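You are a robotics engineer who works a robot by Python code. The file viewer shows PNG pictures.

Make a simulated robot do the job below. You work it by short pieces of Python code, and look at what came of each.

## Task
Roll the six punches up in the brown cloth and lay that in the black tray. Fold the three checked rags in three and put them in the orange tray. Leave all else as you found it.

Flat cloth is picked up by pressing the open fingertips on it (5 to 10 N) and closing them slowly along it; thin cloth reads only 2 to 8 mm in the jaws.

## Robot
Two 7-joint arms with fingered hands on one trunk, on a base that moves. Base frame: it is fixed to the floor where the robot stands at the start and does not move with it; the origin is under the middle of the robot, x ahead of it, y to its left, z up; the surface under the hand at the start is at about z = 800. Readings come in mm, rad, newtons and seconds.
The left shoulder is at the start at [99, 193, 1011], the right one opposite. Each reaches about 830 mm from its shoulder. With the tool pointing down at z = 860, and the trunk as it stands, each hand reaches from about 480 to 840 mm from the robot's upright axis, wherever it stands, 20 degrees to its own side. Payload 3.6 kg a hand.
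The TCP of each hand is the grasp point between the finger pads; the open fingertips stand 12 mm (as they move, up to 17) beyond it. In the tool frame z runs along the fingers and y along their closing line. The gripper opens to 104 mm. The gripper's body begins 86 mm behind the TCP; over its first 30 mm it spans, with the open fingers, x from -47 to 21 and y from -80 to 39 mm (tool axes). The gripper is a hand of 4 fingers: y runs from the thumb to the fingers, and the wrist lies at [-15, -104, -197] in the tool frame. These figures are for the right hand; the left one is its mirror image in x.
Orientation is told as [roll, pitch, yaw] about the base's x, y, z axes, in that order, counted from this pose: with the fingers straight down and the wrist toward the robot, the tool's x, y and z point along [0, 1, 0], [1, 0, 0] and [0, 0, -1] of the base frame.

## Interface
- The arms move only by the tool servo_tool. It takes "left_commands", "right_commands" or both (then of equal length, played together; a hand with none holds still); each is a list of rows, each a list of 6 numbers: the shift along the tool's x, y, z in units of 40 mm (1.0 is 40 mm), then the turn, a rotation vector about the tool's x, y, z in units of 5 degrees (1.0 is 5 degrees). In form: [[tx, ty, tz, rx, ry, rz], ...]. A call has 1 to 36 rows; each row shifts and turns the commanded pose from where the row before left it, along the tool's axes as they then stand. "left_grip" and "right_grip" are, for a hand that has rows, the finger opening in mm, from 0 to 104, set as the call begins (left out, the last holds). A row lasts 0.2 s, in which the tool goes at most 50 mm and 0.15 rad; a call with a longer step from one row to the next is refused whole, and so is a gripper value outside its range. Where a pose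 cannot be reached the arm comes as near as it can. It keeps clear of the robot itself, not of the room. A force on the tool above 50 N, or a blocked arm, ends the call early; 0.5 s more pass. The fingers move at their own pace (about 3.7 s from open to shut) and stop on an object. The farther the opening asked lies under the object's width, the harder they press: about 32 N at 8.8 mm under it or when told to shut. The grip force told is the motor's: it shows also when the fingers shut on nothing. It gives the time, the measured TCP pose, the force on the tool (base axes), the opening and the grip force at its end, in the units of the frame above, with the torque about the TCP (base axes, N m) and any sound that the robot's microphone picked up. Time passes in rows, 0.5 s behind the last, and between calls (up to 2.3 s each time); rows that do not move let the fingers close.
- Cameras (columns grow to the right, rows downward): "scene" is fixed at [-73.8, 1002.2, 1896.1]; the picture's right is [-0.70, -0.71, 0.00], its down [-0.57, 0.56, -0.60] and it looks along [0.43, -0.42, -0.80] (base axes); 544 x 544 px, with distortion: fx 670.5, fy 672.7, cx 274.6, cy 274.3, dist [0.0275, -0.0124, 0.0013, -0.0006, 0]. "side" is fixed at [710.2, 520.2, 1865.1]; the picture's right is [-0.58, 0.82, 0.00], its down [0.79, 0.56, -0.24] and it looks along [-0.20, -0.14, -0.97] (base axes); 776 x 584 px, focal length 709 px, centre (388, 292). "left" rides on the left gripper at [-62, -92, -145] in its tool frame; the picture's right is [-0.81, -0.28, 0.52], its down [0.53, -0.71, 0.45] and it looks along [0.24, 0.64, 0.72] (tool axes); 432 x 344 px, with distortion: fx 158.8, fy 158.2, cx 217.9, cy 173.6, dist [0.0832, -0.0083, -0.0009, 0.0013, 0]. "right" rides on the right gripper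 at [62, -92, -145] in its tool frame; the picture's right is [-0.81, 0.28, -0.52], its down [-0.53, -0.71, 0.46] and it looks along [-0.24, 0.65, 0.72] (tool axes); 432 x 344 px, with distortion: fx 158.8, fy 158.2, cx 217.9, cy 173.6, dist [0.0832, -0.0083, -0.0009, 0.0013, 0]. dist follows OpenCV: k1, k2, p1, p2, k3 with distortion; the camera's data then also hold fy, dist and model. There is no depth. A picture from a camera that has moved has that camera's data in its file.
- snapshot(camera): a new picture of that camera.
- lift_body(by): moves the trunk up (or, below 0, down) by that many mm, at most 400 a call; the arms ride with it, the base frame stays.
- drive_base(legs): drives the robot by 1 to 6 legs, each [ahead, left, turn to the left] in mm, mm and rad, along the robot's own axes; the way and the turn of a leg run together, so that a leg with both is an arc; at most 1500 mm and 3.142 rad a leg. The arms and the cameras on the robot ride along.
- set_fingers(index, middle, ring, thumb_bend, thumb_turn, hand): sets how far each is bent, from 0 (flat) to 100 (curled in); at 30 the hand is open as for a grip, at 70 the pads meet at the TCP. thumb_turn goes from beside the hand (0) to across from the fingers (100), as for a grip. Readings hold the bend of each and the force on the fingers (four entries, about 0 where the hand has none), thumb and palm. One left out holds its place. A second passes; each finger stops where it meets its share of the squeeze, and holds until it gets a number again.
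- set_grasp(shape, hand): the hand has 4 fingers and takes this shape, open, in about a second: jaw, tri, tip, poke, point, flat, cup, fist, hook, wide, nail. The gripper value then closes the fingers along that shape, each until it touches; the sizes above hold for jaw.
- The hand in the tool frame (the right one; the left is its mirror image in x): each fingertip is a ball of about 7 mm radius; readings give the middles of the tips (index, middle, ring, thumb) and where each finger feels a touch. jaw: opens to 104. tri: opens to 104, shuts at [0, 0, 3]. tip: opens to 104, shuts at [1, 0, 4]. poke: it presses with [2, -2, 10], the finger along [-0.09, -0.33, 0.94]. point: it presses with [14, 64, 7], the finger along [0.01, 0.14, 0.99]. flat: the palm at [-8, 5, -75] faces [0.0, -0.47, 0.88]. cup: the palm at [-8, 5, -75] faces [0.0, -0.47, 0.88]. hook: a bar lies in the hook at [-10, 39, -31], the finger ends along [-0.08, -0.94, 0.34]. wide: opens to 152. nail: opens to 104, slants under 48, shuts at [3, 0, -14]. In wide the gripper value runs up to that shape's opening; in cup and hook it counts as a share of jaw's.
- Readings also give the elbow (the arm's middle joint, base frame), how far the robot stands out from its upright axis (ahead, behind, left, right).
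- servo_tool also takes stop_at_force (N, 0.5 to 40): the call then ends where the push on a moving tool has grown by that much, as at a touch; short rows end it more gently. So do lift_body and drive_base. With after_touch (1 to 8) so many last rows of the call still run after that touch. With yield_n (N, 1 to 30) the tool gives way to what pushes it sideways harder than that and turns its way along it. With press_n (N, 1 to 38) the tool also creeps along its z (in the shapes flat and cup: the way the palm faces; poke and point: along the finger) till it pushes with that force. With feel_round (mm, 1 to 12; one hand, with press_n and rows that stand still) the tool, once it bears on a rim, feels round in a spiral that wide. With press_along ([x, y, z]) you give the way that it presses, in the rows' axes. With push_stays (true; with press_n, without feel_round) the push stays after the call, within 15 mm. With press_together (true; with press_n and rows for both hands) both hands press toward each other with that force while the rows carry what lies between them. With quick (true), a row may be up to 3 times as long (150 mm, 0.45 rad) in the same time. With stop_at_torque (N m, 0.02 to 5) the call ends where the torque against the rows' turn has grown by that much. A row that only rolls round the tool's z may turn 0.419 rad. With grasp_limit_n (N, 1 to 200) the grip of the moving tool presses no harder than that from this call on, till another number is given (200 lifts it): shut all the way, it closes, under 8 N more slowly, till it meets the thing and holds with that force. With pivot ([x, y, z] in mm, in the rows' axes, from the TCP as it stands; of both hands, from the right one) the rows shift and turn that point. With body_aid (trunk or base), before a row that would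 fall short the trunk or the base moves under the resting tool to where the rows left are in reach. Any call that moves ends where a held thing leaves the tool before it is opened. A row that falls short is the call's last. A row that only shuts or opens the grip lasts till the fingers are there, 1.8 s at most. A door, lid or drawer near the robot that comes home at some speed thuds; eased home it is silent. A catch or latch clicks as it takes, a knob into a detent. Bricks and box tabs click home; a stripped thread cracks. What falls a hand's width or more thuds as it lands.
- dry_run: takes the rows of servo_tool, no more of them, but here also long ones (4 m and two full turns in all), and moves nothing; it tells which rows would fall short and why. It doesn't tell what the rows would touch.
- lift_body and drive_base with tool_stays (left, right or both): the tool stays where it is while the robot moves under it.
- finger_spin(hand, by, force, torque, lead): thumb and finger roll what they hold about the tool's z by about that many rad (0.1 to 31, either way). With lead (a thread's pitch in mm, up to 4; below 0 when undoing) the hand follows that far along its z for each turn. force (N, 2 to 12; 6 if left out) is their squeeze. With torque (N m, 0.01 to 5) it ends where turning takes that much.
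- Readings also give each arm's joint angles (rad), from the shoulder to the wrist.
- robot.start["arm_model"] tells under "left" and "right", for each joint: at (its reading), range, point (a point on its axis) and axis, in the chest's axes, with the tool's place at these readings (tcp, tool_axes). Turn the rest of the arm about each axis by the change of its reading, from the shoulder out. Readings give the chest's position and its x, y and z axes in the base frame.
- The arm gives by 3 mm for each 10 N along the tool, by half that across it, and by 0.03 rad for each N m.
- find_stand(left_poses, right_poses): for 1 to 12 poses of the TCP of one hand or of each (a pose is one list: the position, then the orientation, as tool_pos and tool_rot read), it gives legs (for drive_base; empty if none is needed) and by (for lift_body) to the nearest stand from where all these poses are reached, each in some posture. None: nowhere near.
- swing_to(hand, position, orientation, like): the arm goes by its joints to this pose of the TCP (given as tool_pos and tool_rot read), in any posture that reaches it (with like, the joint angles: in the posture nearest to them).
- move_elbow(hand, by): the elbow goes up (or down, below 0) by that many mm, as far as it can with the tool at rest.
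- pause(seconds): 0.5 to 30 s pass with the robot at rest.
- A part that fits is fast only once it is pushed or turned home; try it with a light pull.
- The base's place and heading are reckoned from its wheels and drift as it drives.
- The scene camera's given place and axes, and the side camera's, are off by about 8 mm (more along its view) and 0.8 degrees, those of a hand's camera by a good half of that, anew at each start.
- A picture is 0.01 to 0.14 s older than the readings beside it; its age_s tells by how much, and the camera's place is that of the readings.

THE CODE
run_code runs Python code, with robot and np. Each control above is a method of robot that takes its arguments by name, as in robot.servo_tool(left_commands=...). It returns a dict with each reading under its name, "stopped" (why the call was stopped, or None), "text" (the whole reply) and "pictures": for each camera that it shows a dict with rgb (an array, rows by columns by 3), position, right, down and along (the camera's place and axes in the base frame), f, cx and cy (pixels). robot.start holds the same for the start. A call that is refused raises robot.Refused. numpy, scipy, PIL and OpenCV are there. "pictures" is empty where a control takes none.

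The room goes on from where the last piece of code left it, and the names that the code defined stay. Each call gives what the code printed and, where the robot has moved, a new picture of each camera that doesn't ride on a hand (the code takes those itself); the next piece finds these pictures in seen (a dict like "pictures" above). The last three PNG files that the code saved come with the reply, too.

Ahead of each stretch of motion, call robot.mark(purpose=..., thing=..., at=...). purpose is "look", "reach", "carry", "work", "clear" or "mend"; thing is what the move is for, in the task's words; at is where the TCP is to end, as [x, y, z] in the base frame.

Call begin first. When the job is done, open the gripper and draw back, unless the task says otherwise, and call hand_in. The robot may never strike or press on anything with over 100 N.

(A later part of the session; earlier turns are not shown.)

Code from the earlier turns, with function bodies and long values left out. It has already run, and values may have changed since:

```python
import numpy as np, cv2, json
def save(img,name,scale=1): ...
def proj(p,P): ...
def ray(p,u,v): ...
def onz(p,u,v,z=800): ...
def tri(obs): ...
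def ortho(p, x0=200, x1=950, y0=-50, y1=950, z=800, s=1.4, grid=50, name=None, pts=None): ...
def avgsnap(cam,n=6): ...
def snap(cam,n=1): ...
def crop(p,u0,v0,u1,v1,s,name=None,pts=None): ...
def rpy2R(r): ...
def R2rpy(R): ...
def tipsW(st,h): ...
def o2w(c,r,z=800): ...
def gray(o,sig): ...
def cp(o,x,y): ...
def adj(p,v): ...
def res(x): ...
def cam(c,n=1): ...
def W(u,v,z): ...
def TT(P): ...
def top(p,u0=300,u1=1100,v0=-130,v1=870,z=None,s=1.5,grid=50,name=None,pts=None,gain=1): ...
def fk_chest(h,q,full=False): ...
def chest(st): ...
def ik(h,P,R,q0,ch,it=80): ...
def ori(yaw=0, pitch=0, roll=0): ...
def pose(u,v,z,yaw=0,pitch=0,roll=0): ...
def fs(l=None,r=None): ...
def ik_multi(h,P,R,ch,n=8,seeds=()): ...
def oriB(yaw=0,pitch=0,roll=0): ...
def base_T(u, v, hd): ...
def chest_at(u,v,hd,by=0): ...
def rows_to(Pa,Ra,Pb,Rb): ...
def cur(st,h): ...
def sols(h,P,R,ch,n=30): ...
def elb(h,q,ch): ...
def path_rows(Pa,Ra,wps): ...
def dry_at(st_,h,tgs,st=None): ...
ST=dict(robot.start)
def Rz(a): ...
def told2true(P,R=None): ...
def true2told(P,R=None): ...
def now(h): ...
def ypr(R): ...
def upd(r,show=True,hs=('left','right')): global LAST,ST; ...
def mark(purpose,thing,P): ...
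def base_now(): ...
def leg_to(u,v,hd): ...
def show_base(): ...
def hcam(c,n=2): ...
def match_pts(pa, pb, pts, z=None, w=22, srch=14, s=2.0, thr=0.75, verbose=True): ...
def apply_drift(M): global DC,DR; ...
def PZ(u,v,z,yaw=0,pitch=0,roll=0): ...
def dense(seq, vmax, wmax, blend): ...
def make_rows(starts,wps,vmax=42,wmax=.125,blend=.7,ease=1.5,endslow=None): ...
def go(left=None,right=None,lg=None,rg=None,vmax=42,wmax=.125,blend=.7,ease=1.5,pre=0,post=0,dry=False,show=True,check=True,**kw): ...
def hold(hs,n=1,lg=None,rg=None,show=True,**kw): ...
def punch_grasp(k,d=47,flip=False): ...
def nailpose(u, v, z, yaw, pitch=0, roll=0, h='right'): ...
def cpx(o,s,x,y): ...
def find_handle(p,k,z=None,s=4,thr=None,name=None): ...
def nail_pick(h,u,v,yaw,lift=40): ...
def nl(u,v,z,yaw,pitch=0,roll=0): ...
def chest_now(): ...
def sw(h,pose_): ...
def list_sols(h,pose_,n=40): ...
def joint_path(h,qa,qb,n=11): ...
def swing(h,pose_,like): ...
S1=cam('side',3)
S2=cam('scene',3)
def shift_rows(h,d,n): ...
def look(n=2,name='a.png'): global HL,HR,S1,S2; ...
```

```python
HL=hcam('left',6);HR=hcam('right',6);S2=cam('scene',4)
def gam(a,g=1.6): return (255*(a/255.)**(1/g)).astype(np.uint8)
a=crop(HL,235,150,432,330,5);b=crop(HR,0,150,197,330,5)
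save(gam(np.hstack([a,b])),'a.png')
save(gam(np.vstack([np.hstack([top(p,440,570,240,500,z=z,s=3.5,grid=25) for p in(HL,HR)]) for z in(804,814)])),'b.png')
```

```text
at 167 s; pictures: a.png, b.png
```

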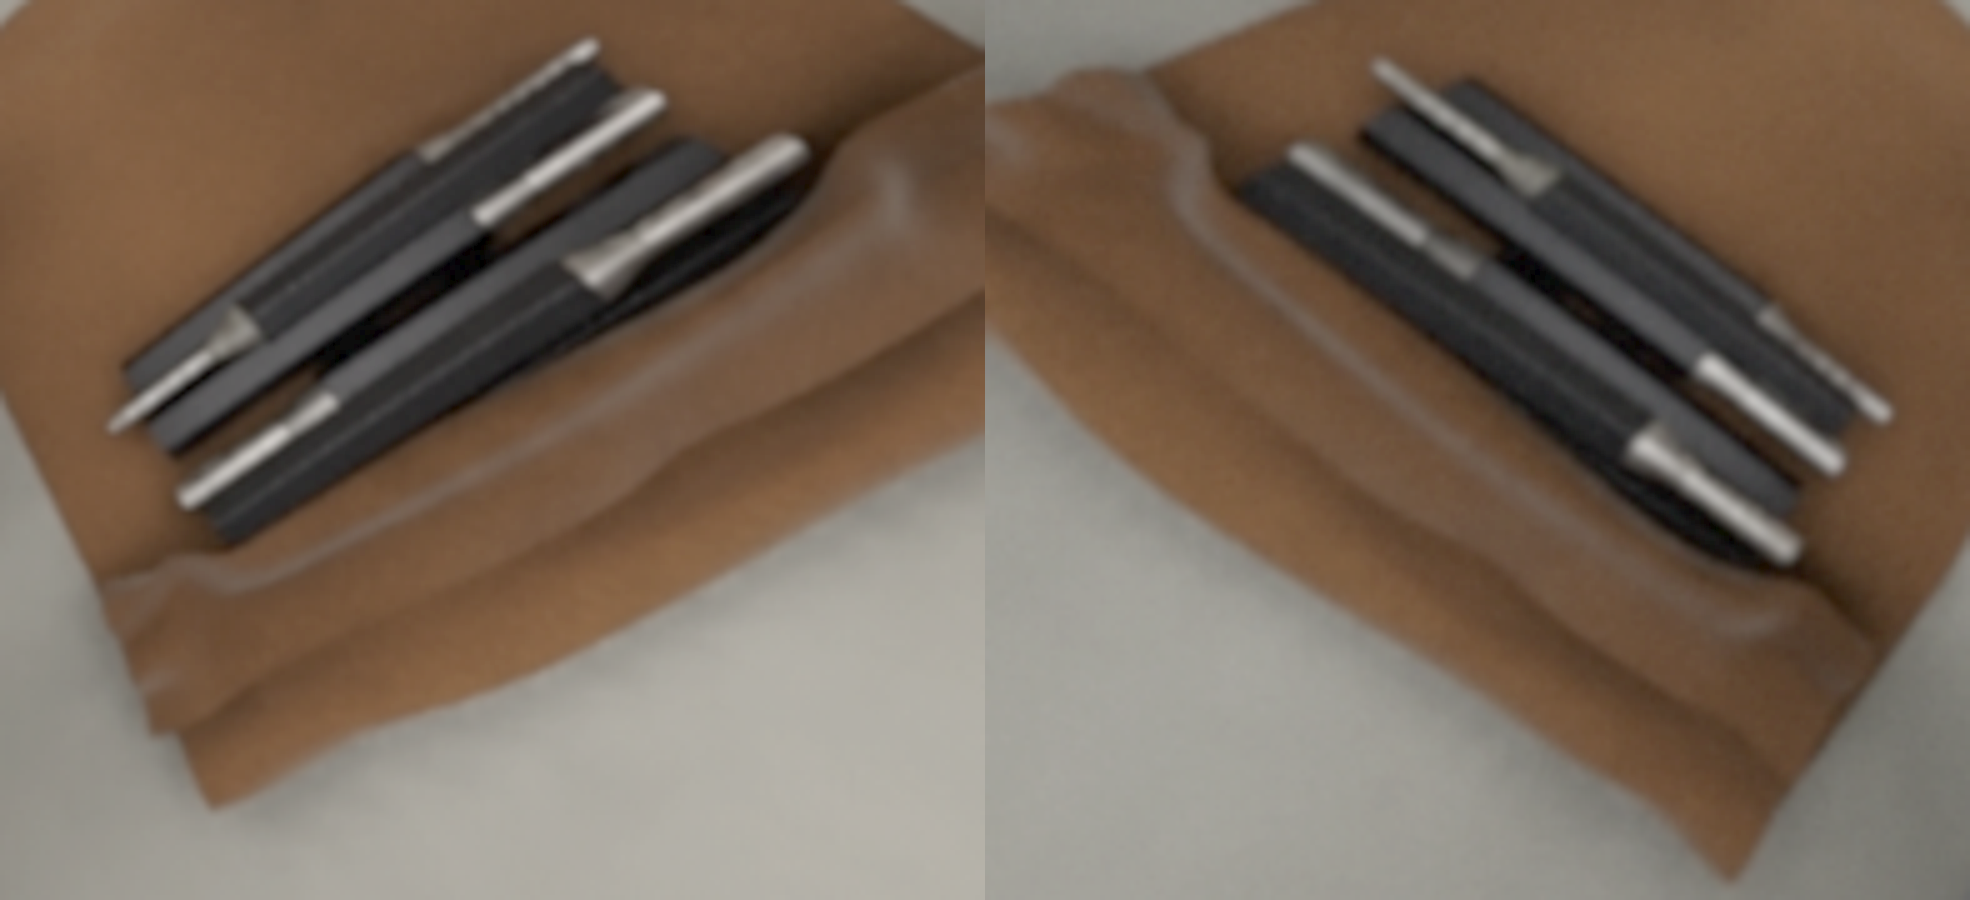

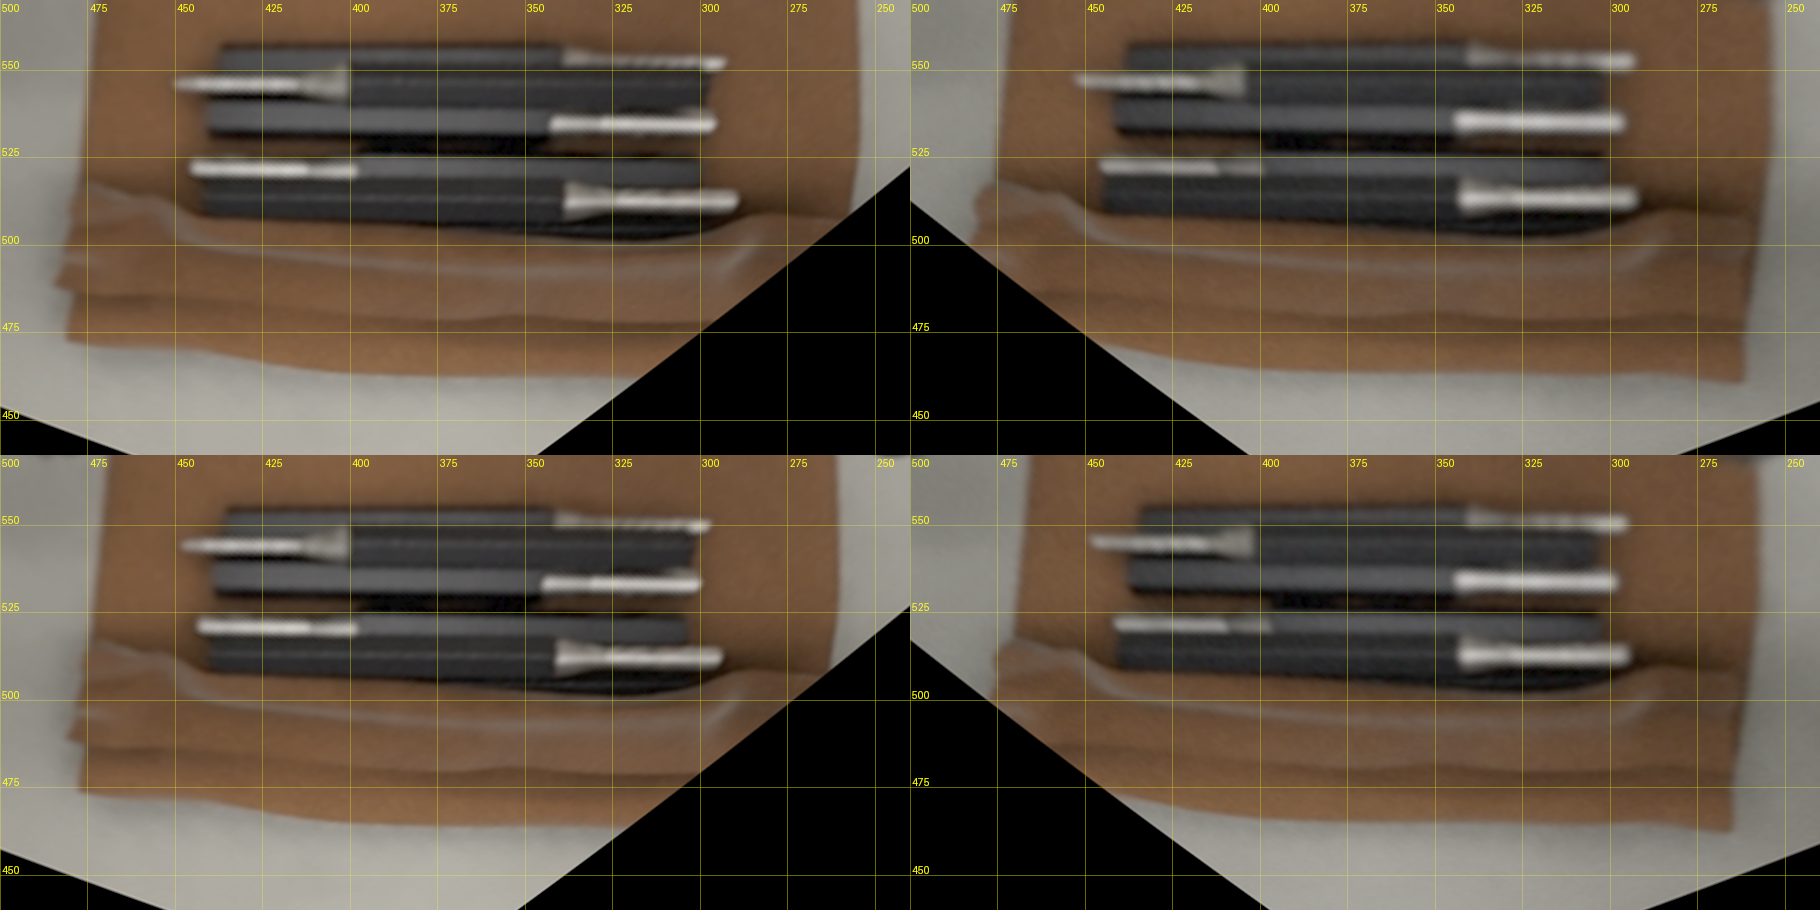

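```python
mark('mend','brown cloth',W(498,277,819))
go(left=[PZ(515,462,862,-5,-2),PZ(504,463,840,-5),PZ(504,463,819,-5)],right=[PZ(509,278,862,5,-2),PZ(498,277,840,5),PZ(498,277,819,5)],lg=30,rg=30,vmax=18)
hold(['left','right'],1,lg=0,rg=0)
print(ST['left_fingertips'],ST['right_fingertips'])
go(left=[PZ(512,463,848,-5,-5)],right=[PZ(510,277,848,5,-5)],vmax=9,ease=0)
look()
```

```text
t 169.3 stopped: None
  left uvz [504.  463.1 818.8] ypr [-5.2 -0.1 -0.3] w 29.8 g 0.1 F [-0.5 -0.6  0.2] ff [0.0, 0.0, 0.0, 0.0, 0.0, 0.0] elb [291. 755. 986.] q [1.119, 0.635, -1.154, 2.108, 0.281, -1.47, 1.145]
  right uvz [497.3 276.7 819.5] ypr [ 4.9 -0.1 -0.1] w 29.0 g 0.0 F [-0.2 -0.2 -0.1] ff [0.0, 0.1, 0.0, 0.0, 0.0, 0.0] elb [ 266.   -6. 1012.] q [1.105, 0.826, -1.141, 2.18, 0.337, -1.363, 1.141]
  extra {"left joints allow a turn about the tool's z of": [4.014, -0.698], "right joints allow a turn about the tool's z of": [0.873, -4.014]}
t 171.8 stopped: None
  left uvz [504.  463.1 818.9] ypr [-5.2 -0.2 -0.3] w 0.0 g 30.6 F [-0.6 -0.6  0.6] ff [0.0, 0.1, 0.0, 0.0, 0.0, 0.0] elb [291. 755. 986.] q [1.119, 0.635, -1.154, 2.108, 0.281, -1.47, 1.145]
  right uvz [497.3 276.8 819.7] ypr [ 4.9 -0.1 -0.1] w 0.0 g 29.9 F [-0.3  0.1  0.1] ff [0.0, 0.1, 0.0, 0.1, 0.0, 0.0] elb [ 266.   -6. 1012.] q [1.107, 0.826, -1.141, 2.18, 0.337, -1.363, 1.141]
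  extra {'left_mean force': [-0.54, -0.55, 0.54], 'right_mean force': [-0.18, -0.13, 0.07], "left joints allow a turn about the tool's z of": [4.014, -0.698], "right joints allow a turn about the tool's z of": [0.873, -4.014]}
[[-7.0, 3.3, 3.7], [11.0, -1.3, 4.2], [28.3, 0.3, -0.1], [0.6, -9.7, 3.5]] [[7.0, 2.7, 4.2], [-11.4, 1.9, 4.8], [-27.8, 0.0, 1.4], [0.0, -5.1, 3.4]]
t 173.2 stopped: None
  left uvz [511.7 462.6 848.1] ypr [-5.1 -4.4  0.1] w 0.0 g 30.0 F [-0.1 -0.4  0. ] ff [0.1, 0.0, 0.0, 0.0, 0.0, 0.0] elb [312. 746. 997.] q [1.199, 0.602, -1.094, 2.093, 0.438, -1.573, 1.091]
  right uvz [510.4 276.9 847.8] ypr [ 5.  -4.9  0.1] w 0.0 g 30.1 F [0.  0.1 0.1] ff [0.0, 0.1, 0.0, 0.1, 0.0, 0.1] elb [ 289.   -0. 1028.] q [1.222, 0.801, -1.11, 2.142, 0.539, -1.44, 1.08]
  extra {"left joints allow a turn about the tool's z of": [4.014, -1.745], "right joints allow a turn about the tool's z of": [1.92, -3.84]}
at 175 s; pictures: scene, side, a.png
```

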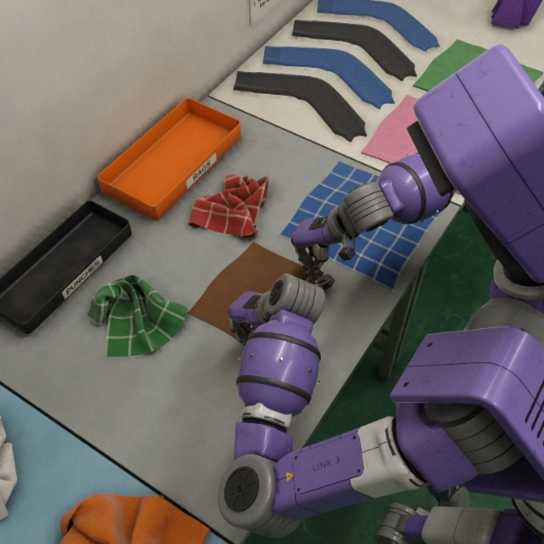

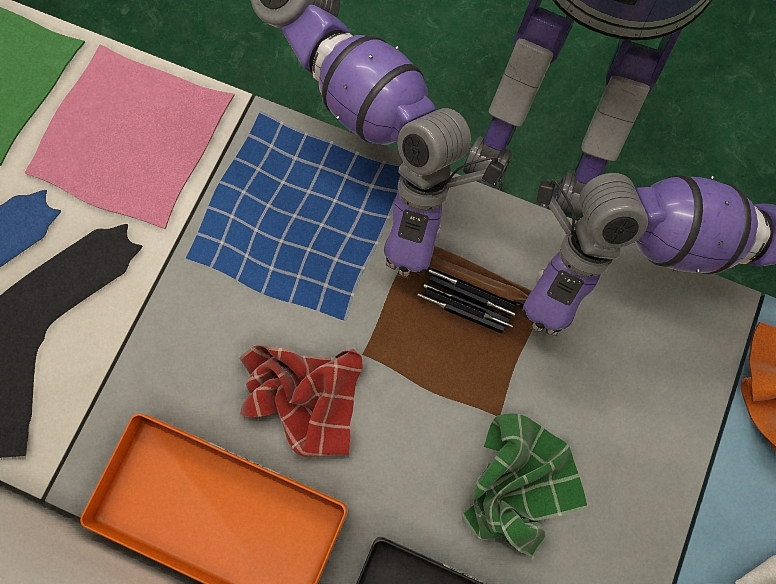

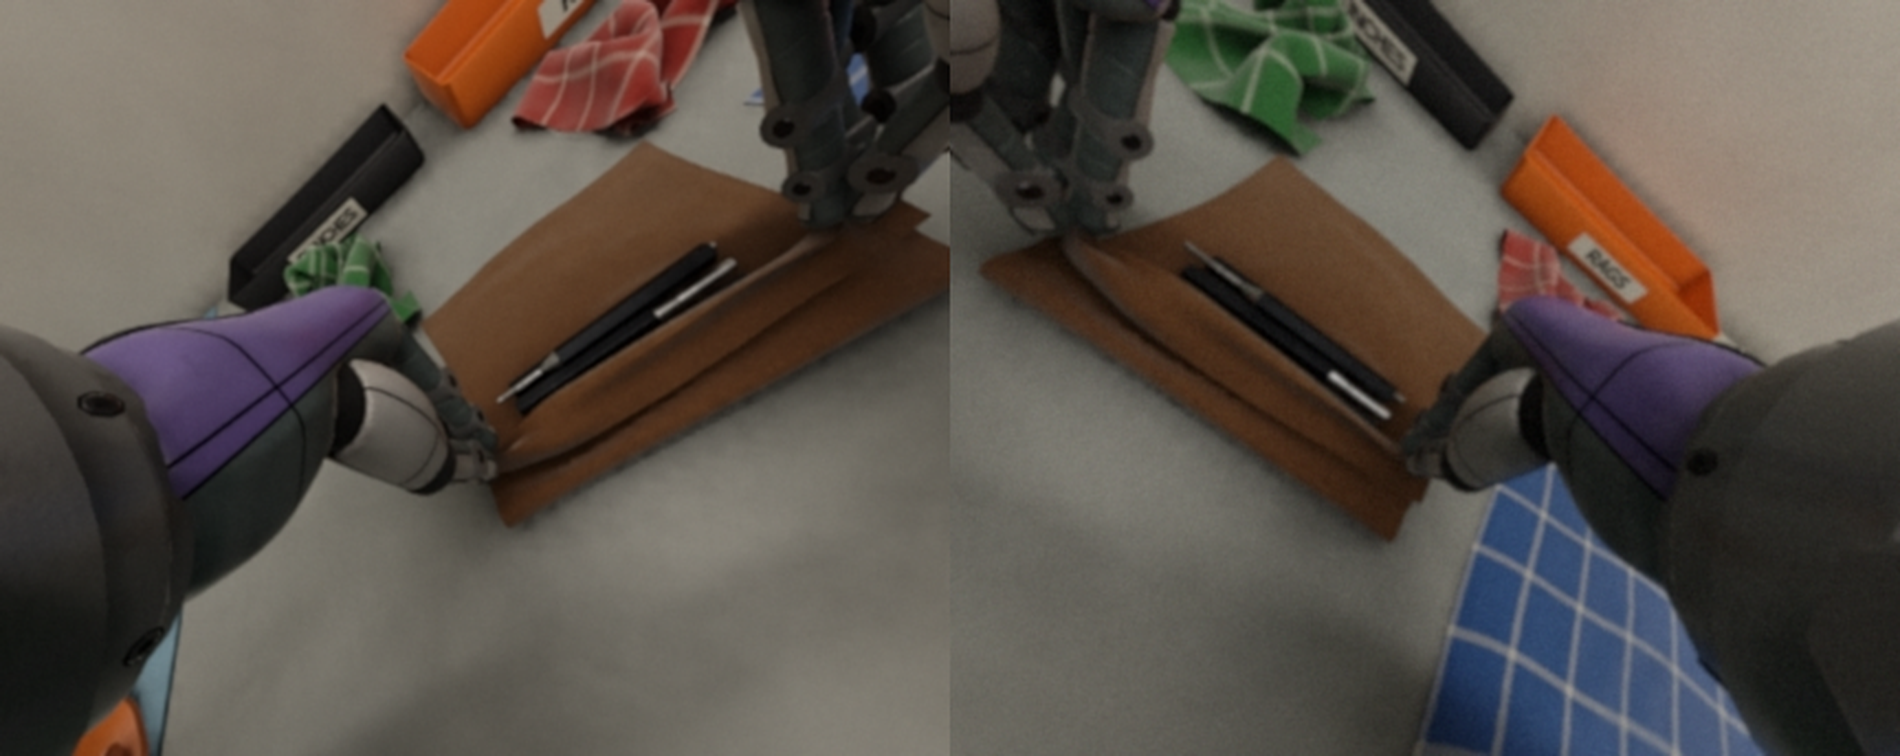

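```python
mark('work','brown cloth',W(578,277,817))
go(left=[PZ(540,463.5,860,-5,-10),PZ(574,463.5,845,-5,-12),PZ(579,463.5,818,-5,-10)],right=[PZ(540,276.5,860,5,-10),PZ(574,276.5,845,5,-12),PZ(579,276.5,818,5,-10)],vmax=10,ease=0)
look()
save(gam(np.hstack([top(S1,440,700,230,510,z=815,s=3.5,grid=25),crop(S2,200,220,340,350,7)]),1.3),'b.png');
```

```text
t 176.9 stopped: None
  left uvz [579.4 464.3 817.4] ypr [ -4.6 -10.2   0. ] w 0.0 g 30.0 F [-0.7 -1.2  1.4] ff [0.0, 0.1, 0.0, 0.0, 0.0, 0.0] elb [ 339.  714. 1004.] q [1.281, 0.489, -1.072, 1.707, 0.565, -1.436, 0.92]
  right uvz [578.6 277.2 817.9] ypr [ 5.1 -9.9 -0.2] w 0.0 g 29.9 F [-0.3  0.9  0.7] ff [0.0, 0.1, 0.0, 0.0, 0.1, 0.1] elb [ 323.   38. 1022.] q [1.297, 0.648, -1.094, 1.759, 0.649, -1.347, 0.881]
  extra {"left joints allow a turn about the tool's z of": [2.094, -1.92], "right joints allow a turn about the tool's z of": [2.269, -2.094]}
at 177 s; pictures: scene, side, a.png, b.png
```

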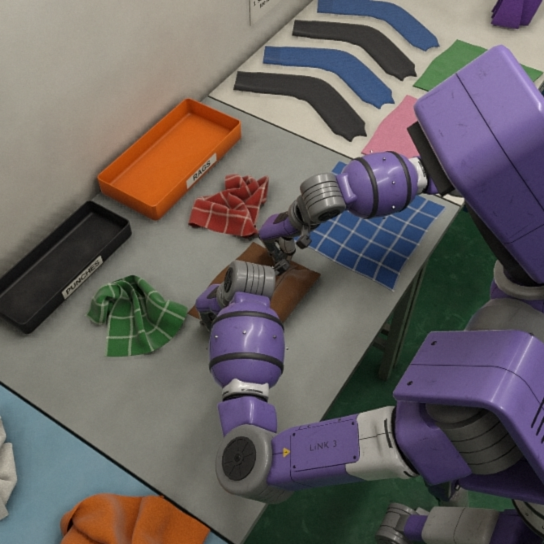

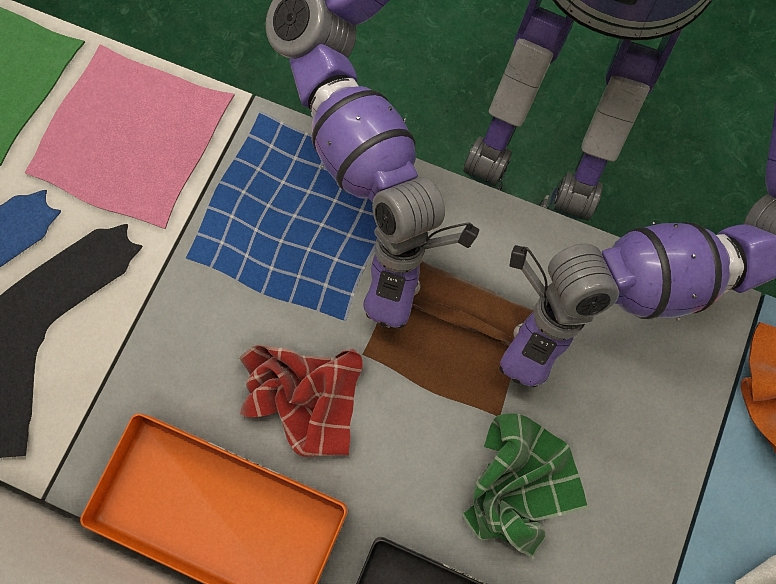

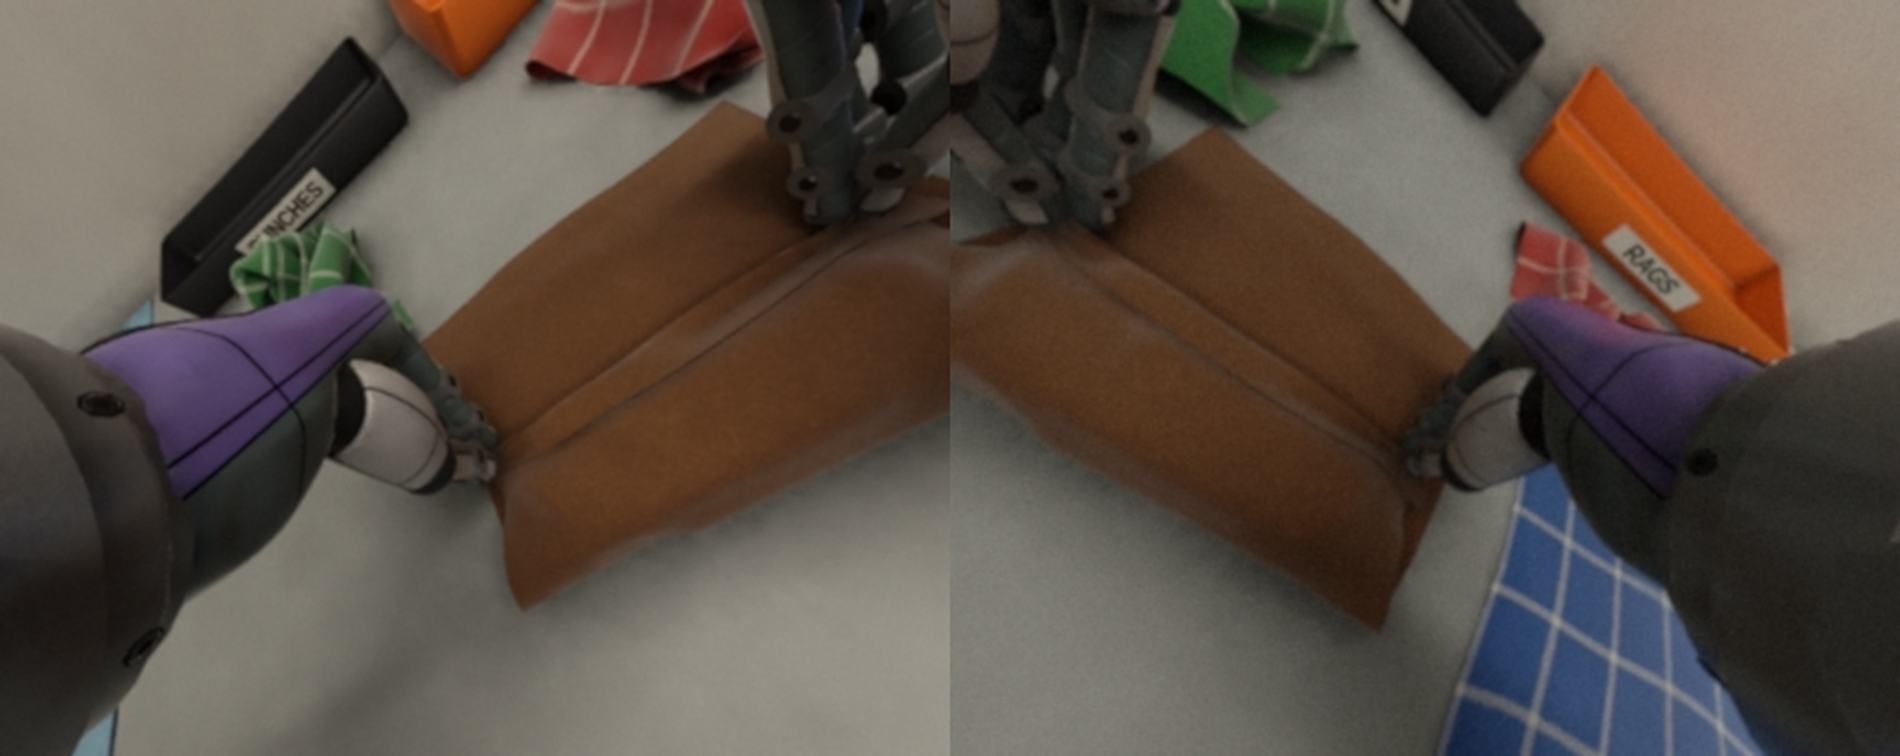

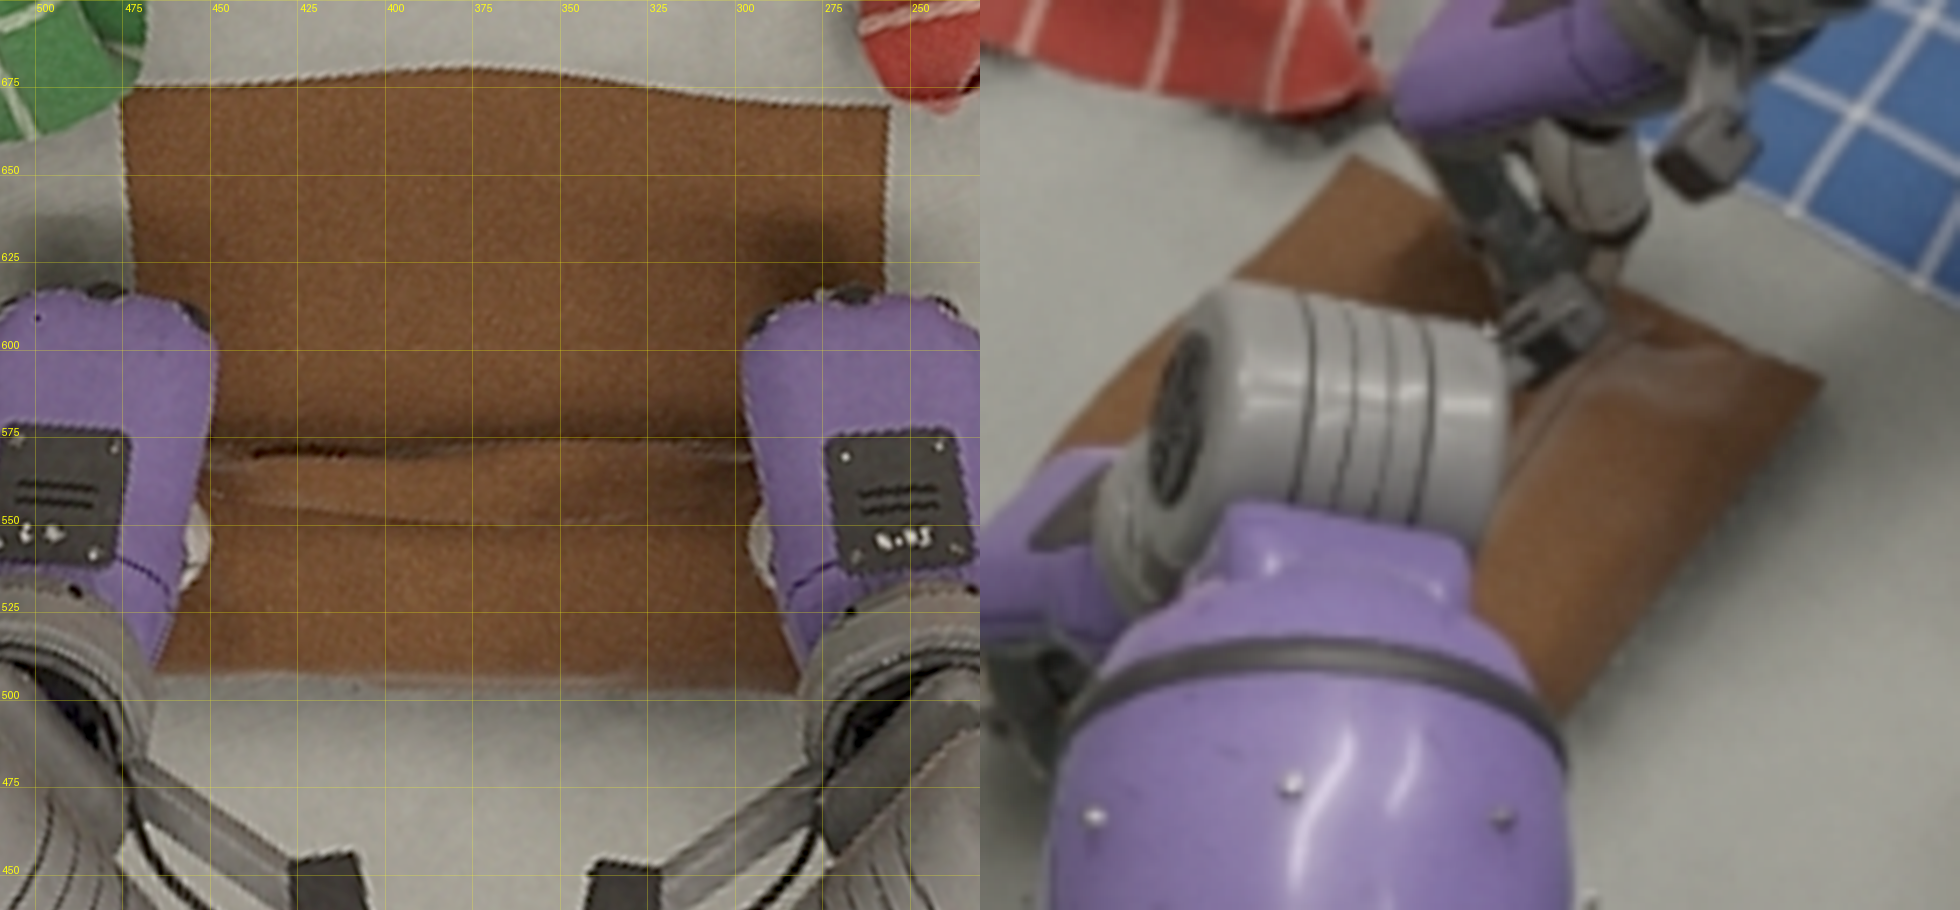

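```python
mark('work','brown cloth',W(563,277,816))
go(left=[PZ(586,464.5,824,-5,-10),PZ(594,464.5,822,-5,-8),PZ(594,464.5,815.5,-5,-6)],right=[PZ(586,276.5,824,5,-10),PZ(594,276.5,822,5,-8),PZ(594,276.5,815.5,5,-6)],vmax=6,ease=0,blend=.4)
S1=cam('side',2);a=top(S1,480,640,260,480,z=812,s=4,grid=25)
save(gam(a,1.3),'b.png');look()
```

```text
t 178.6 stopped: None
  left uvz [594.2 464.  816.4] ypr [-5.2 -6.  -0.1] w 0.0 g 30.2 F [-0.7 -1.1  1.5] ff [0.1, 0.0, 0.0, 0.0, 0.0, 0.0] elb [ 336.  715. 1002.] q [1.271, 0.492, -1.075, 1.7, 0.503, -1.37, 0.92]
  right uvz [593.4 276.2 815.9] ypr [ 5.2 -6.2  0.4] w 0.0 g 30.1 F [-0.6  0.6  0.9] ff [0.0, 0.0, 0.0, 0.0, 0.1, 0.0] elb [ 319.   37. 1019.] q [1.281, 0.651, -1.087, 1.744, 0.597, -1.278, 0.883]
  extra {"left joints allow a turn about the tool's z of": [2.094, -2.094], "right joints allow a turn about the tool's z of": [2.269, -2.094]}
at 179 s; pictures: scene, side, b.png, a.png
```

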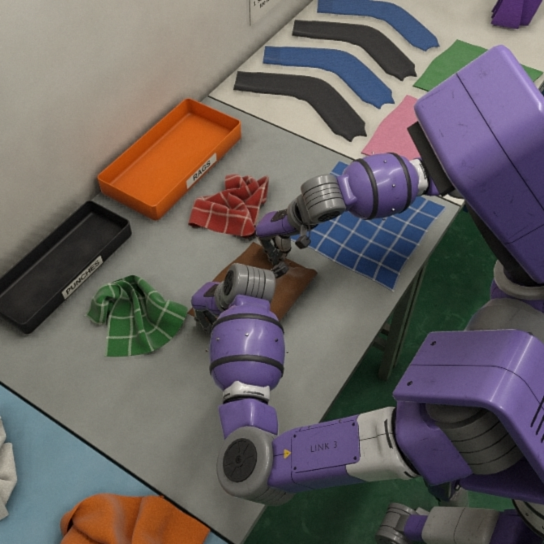

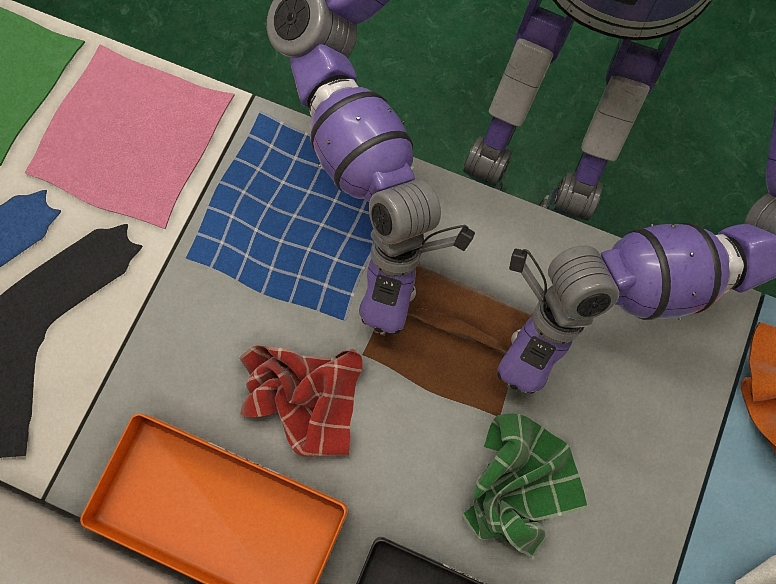

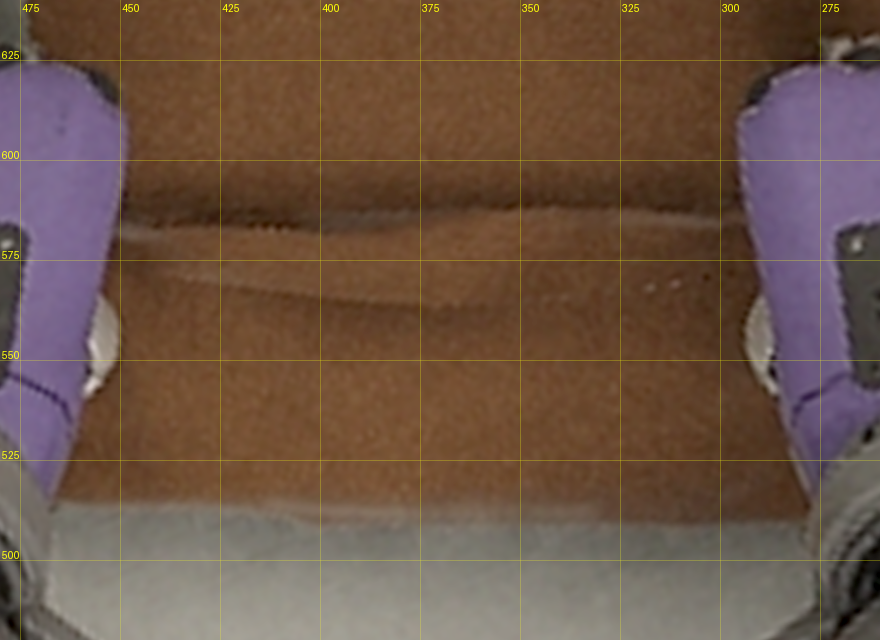

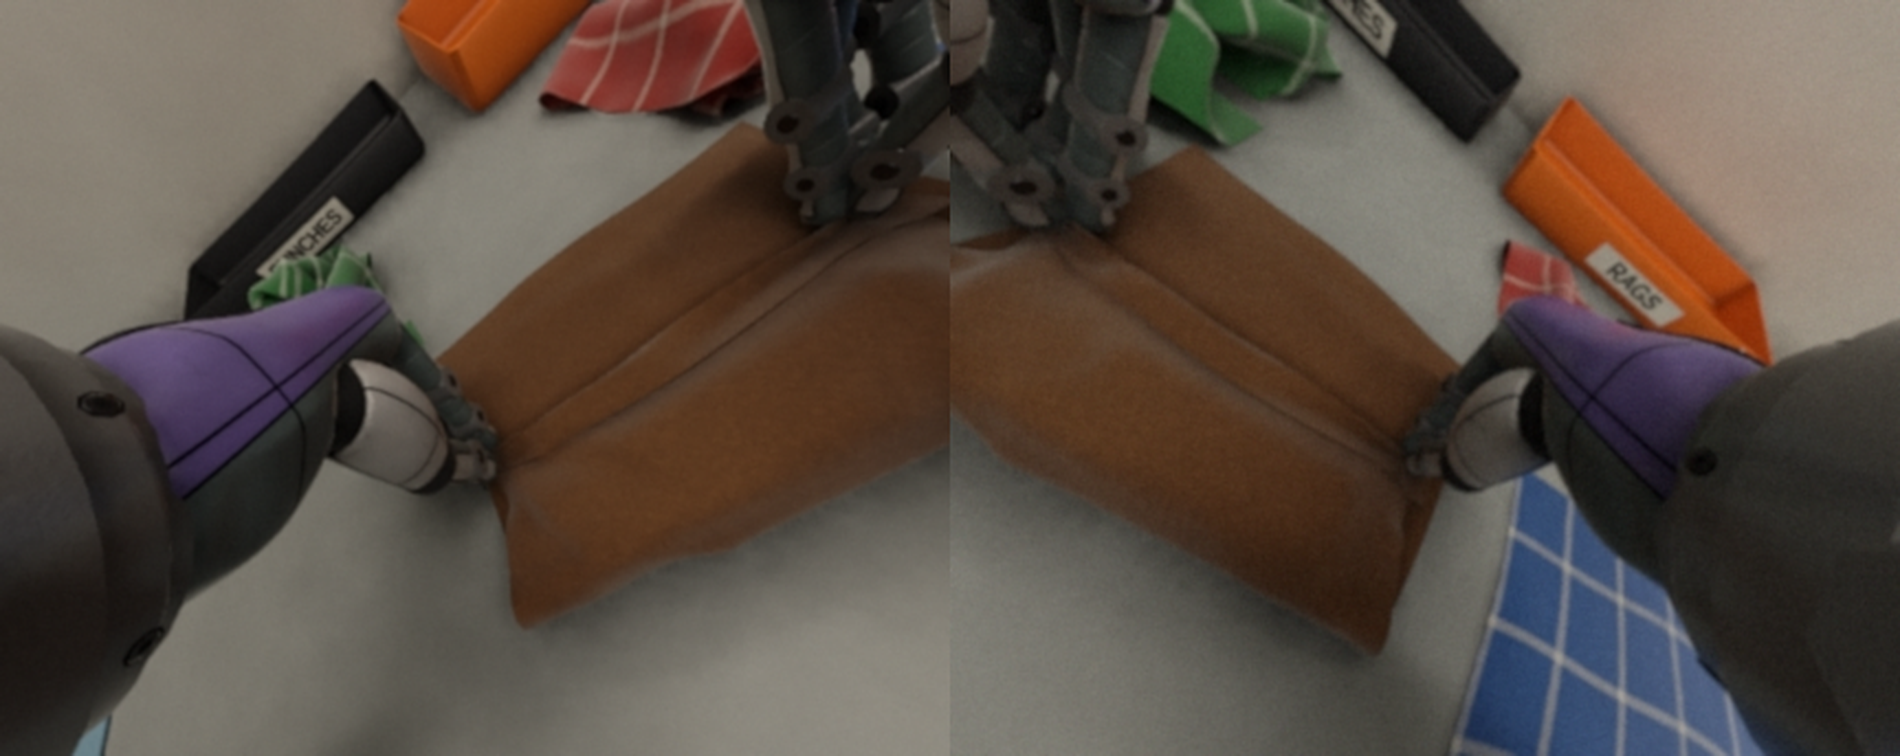

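```python
go(left=[PZ(603,464.5,820,-5,-6),PZ(611,464.5,819,-5,-4),PZ(611,464.5,815,-5,-3)],right=[PZ(602,276,820,5,-6),PZ(609,276,819,5,-4),PZ(609,276,815,5,-3)],vmax=6,ease=0,blend=.4,show=False)
S1=cam('side',2);a=top(S1,480,640,260,480,z=812,s=4,grid=25)
go(left=[PZ(585,464.5,815,-5,-3)],right=[PZ(584,276,815,5,-3)],vmax=5,ease=0)
S1=cam('side',2);b=top(S1,480,640,260,480,z=812,s=4,grid=25)
save(gam(np.hstack([a,b]),1.3),'b.png');look()
```

```text
t 181.5 stopped: None
  left uvz [585.  464.5 814.4] ypr [-4.8 -3.   0. ] w 0.0 g 30.0 F [ 0.9 -1.7  3. ] ff [0.0, 0.0, 0.0, 0.0, 0.0, 0.1] elb [327. 724. 998.] q [1.239, 0.524, -1.098, 1.77, 0.433, -1.354, 0.979]
  right uvz [584.3 275.5 814.5] ypr [ 5.  -2.8  0.2] w 0.0 g 29.8 F [0.6 1.2 1.5] ff [0.0, 0.0, 0.0, 0.1, 0.1, 0.0] elb [ 308.   28. 1017.] q [1.244, 0.688, -1.105, 1.82, 0.515, -1.251, 0.949]
  extra {"left joints allow a turn about the tool's z of": [2.269, -1.047], "right joints allow a turn about the tool's z of": [2.618, -2.443]}
at 182 s; pictures: scene, side, b.png, a.png
```

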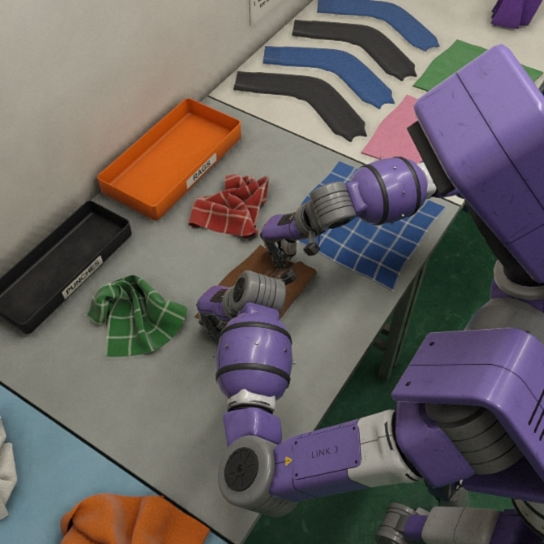

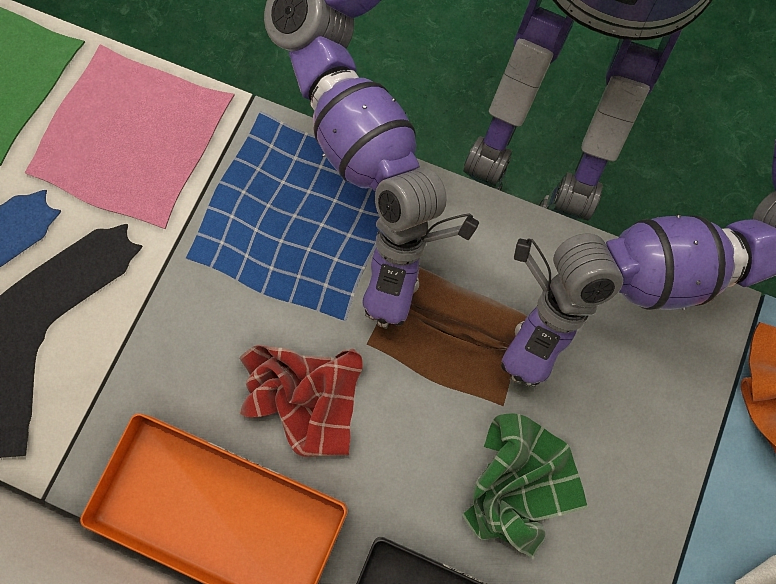

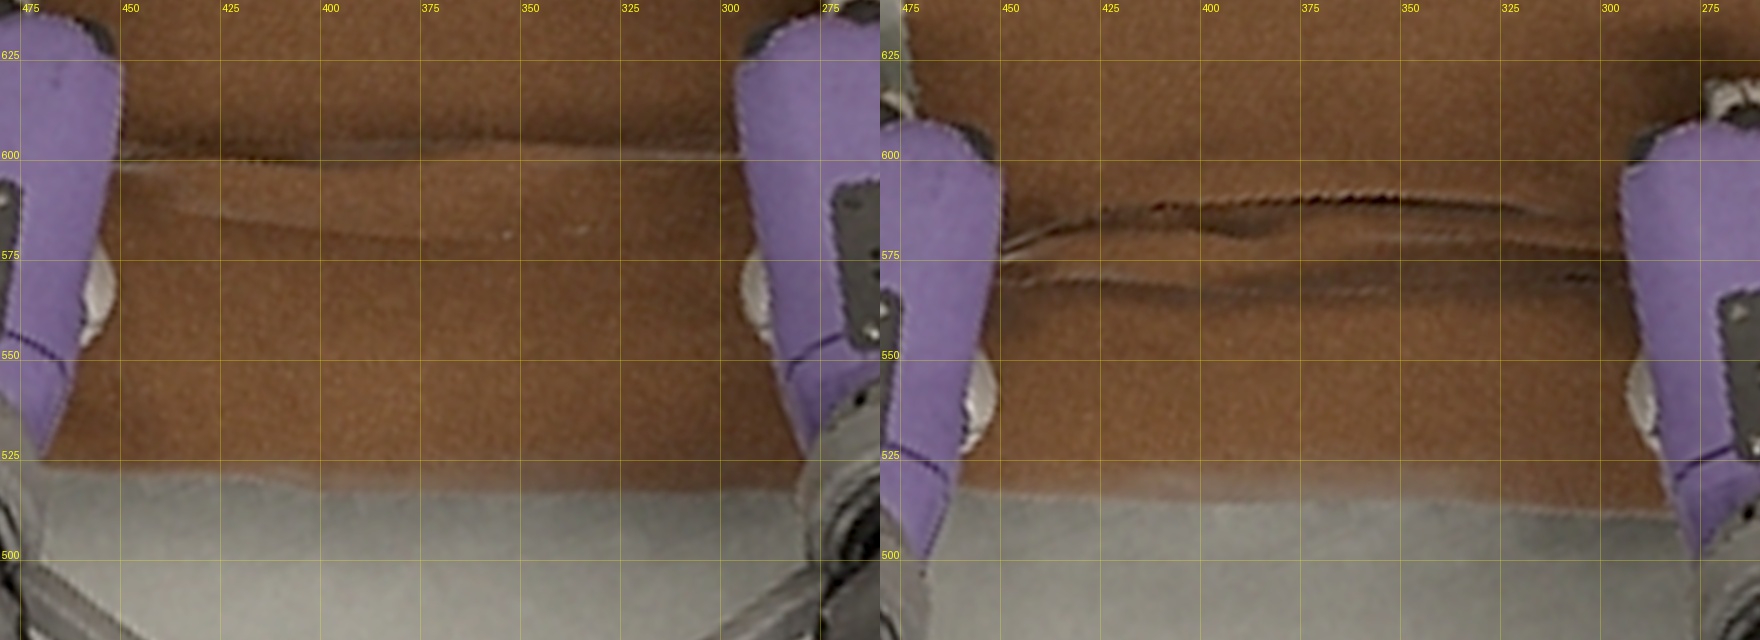

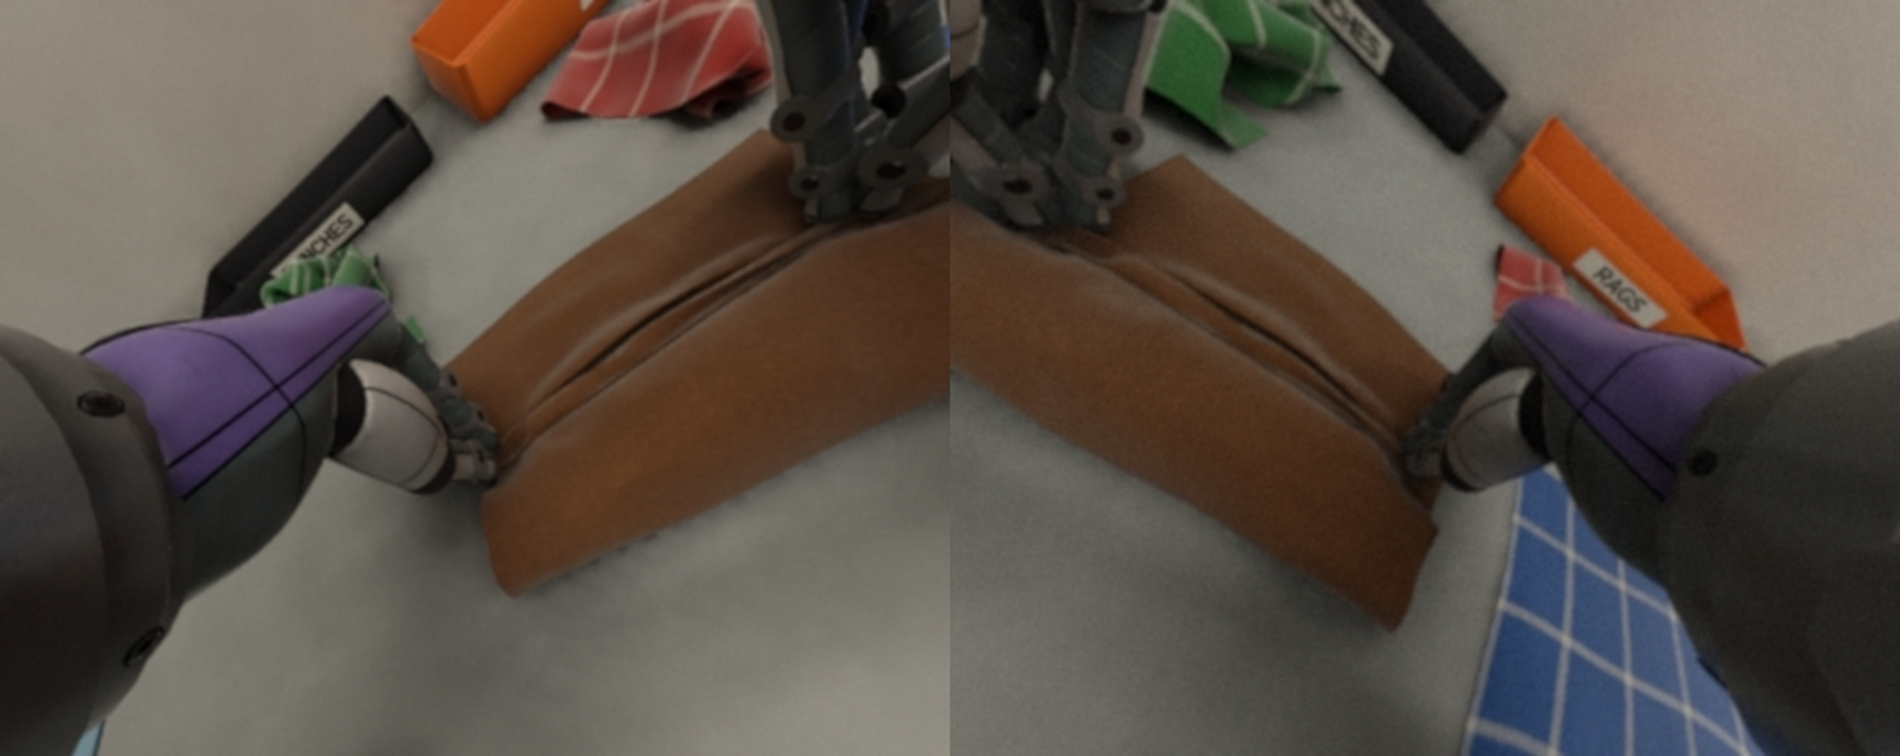

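```python
mark('work','brown cloth',W(563,276,818))
go(left=[PZ(584,464.5,818,-5,-3),PZ(564,464.5,818,-5,-3)],right=[PZ(583,275.5,817.5,5,-3),PZ(563,275.5,817.5,5,-3)],vmax=4,ease=0,blend=.3)
S1=cam('side',2);S2=cam('scene',2)
save(gam(np.hstack([top(S1,480,680,240,500,z=812,s=4,grid=25),crop(S2,210,230,330,330,8)]),1.3),'b.png');look()
```

```text
t 183.2 stopped: None
  left uvz [564.5 464.2 817.6] ypr [-4.8 -3.   0. ] w 0.0 g 30.1 F [ 1.  -2.5  0.5] ff [0.0, 0.0, 0.1, 0.1, 0.0, 0.0] elb [319. 732. 994.] q [1.21, 0.55, -1.098, 1.861, 0.412, -1.4, 1.014]
  right uvz [563.8 275.5 817.6] ypr [ 5.  -3.2 -0.1] w 0.0 g 29.6 F [1.3 1.7 0.9] ff [0.0, 0.1, 0.0, 0.0, 0.0, 0.1] elb [ 301.   20. 1016.] q [1.22, 0.717, -1.103, 1.904, 0.499, -1.297, 0.983]
  extra {"left joints allow a turn about the tool's z of": [2.793, -2.269], "right joints allow a turn about the tool's z of": [1.047, -3.491]}
at 183 s; pictures: scene, side, b.png, a.png
```

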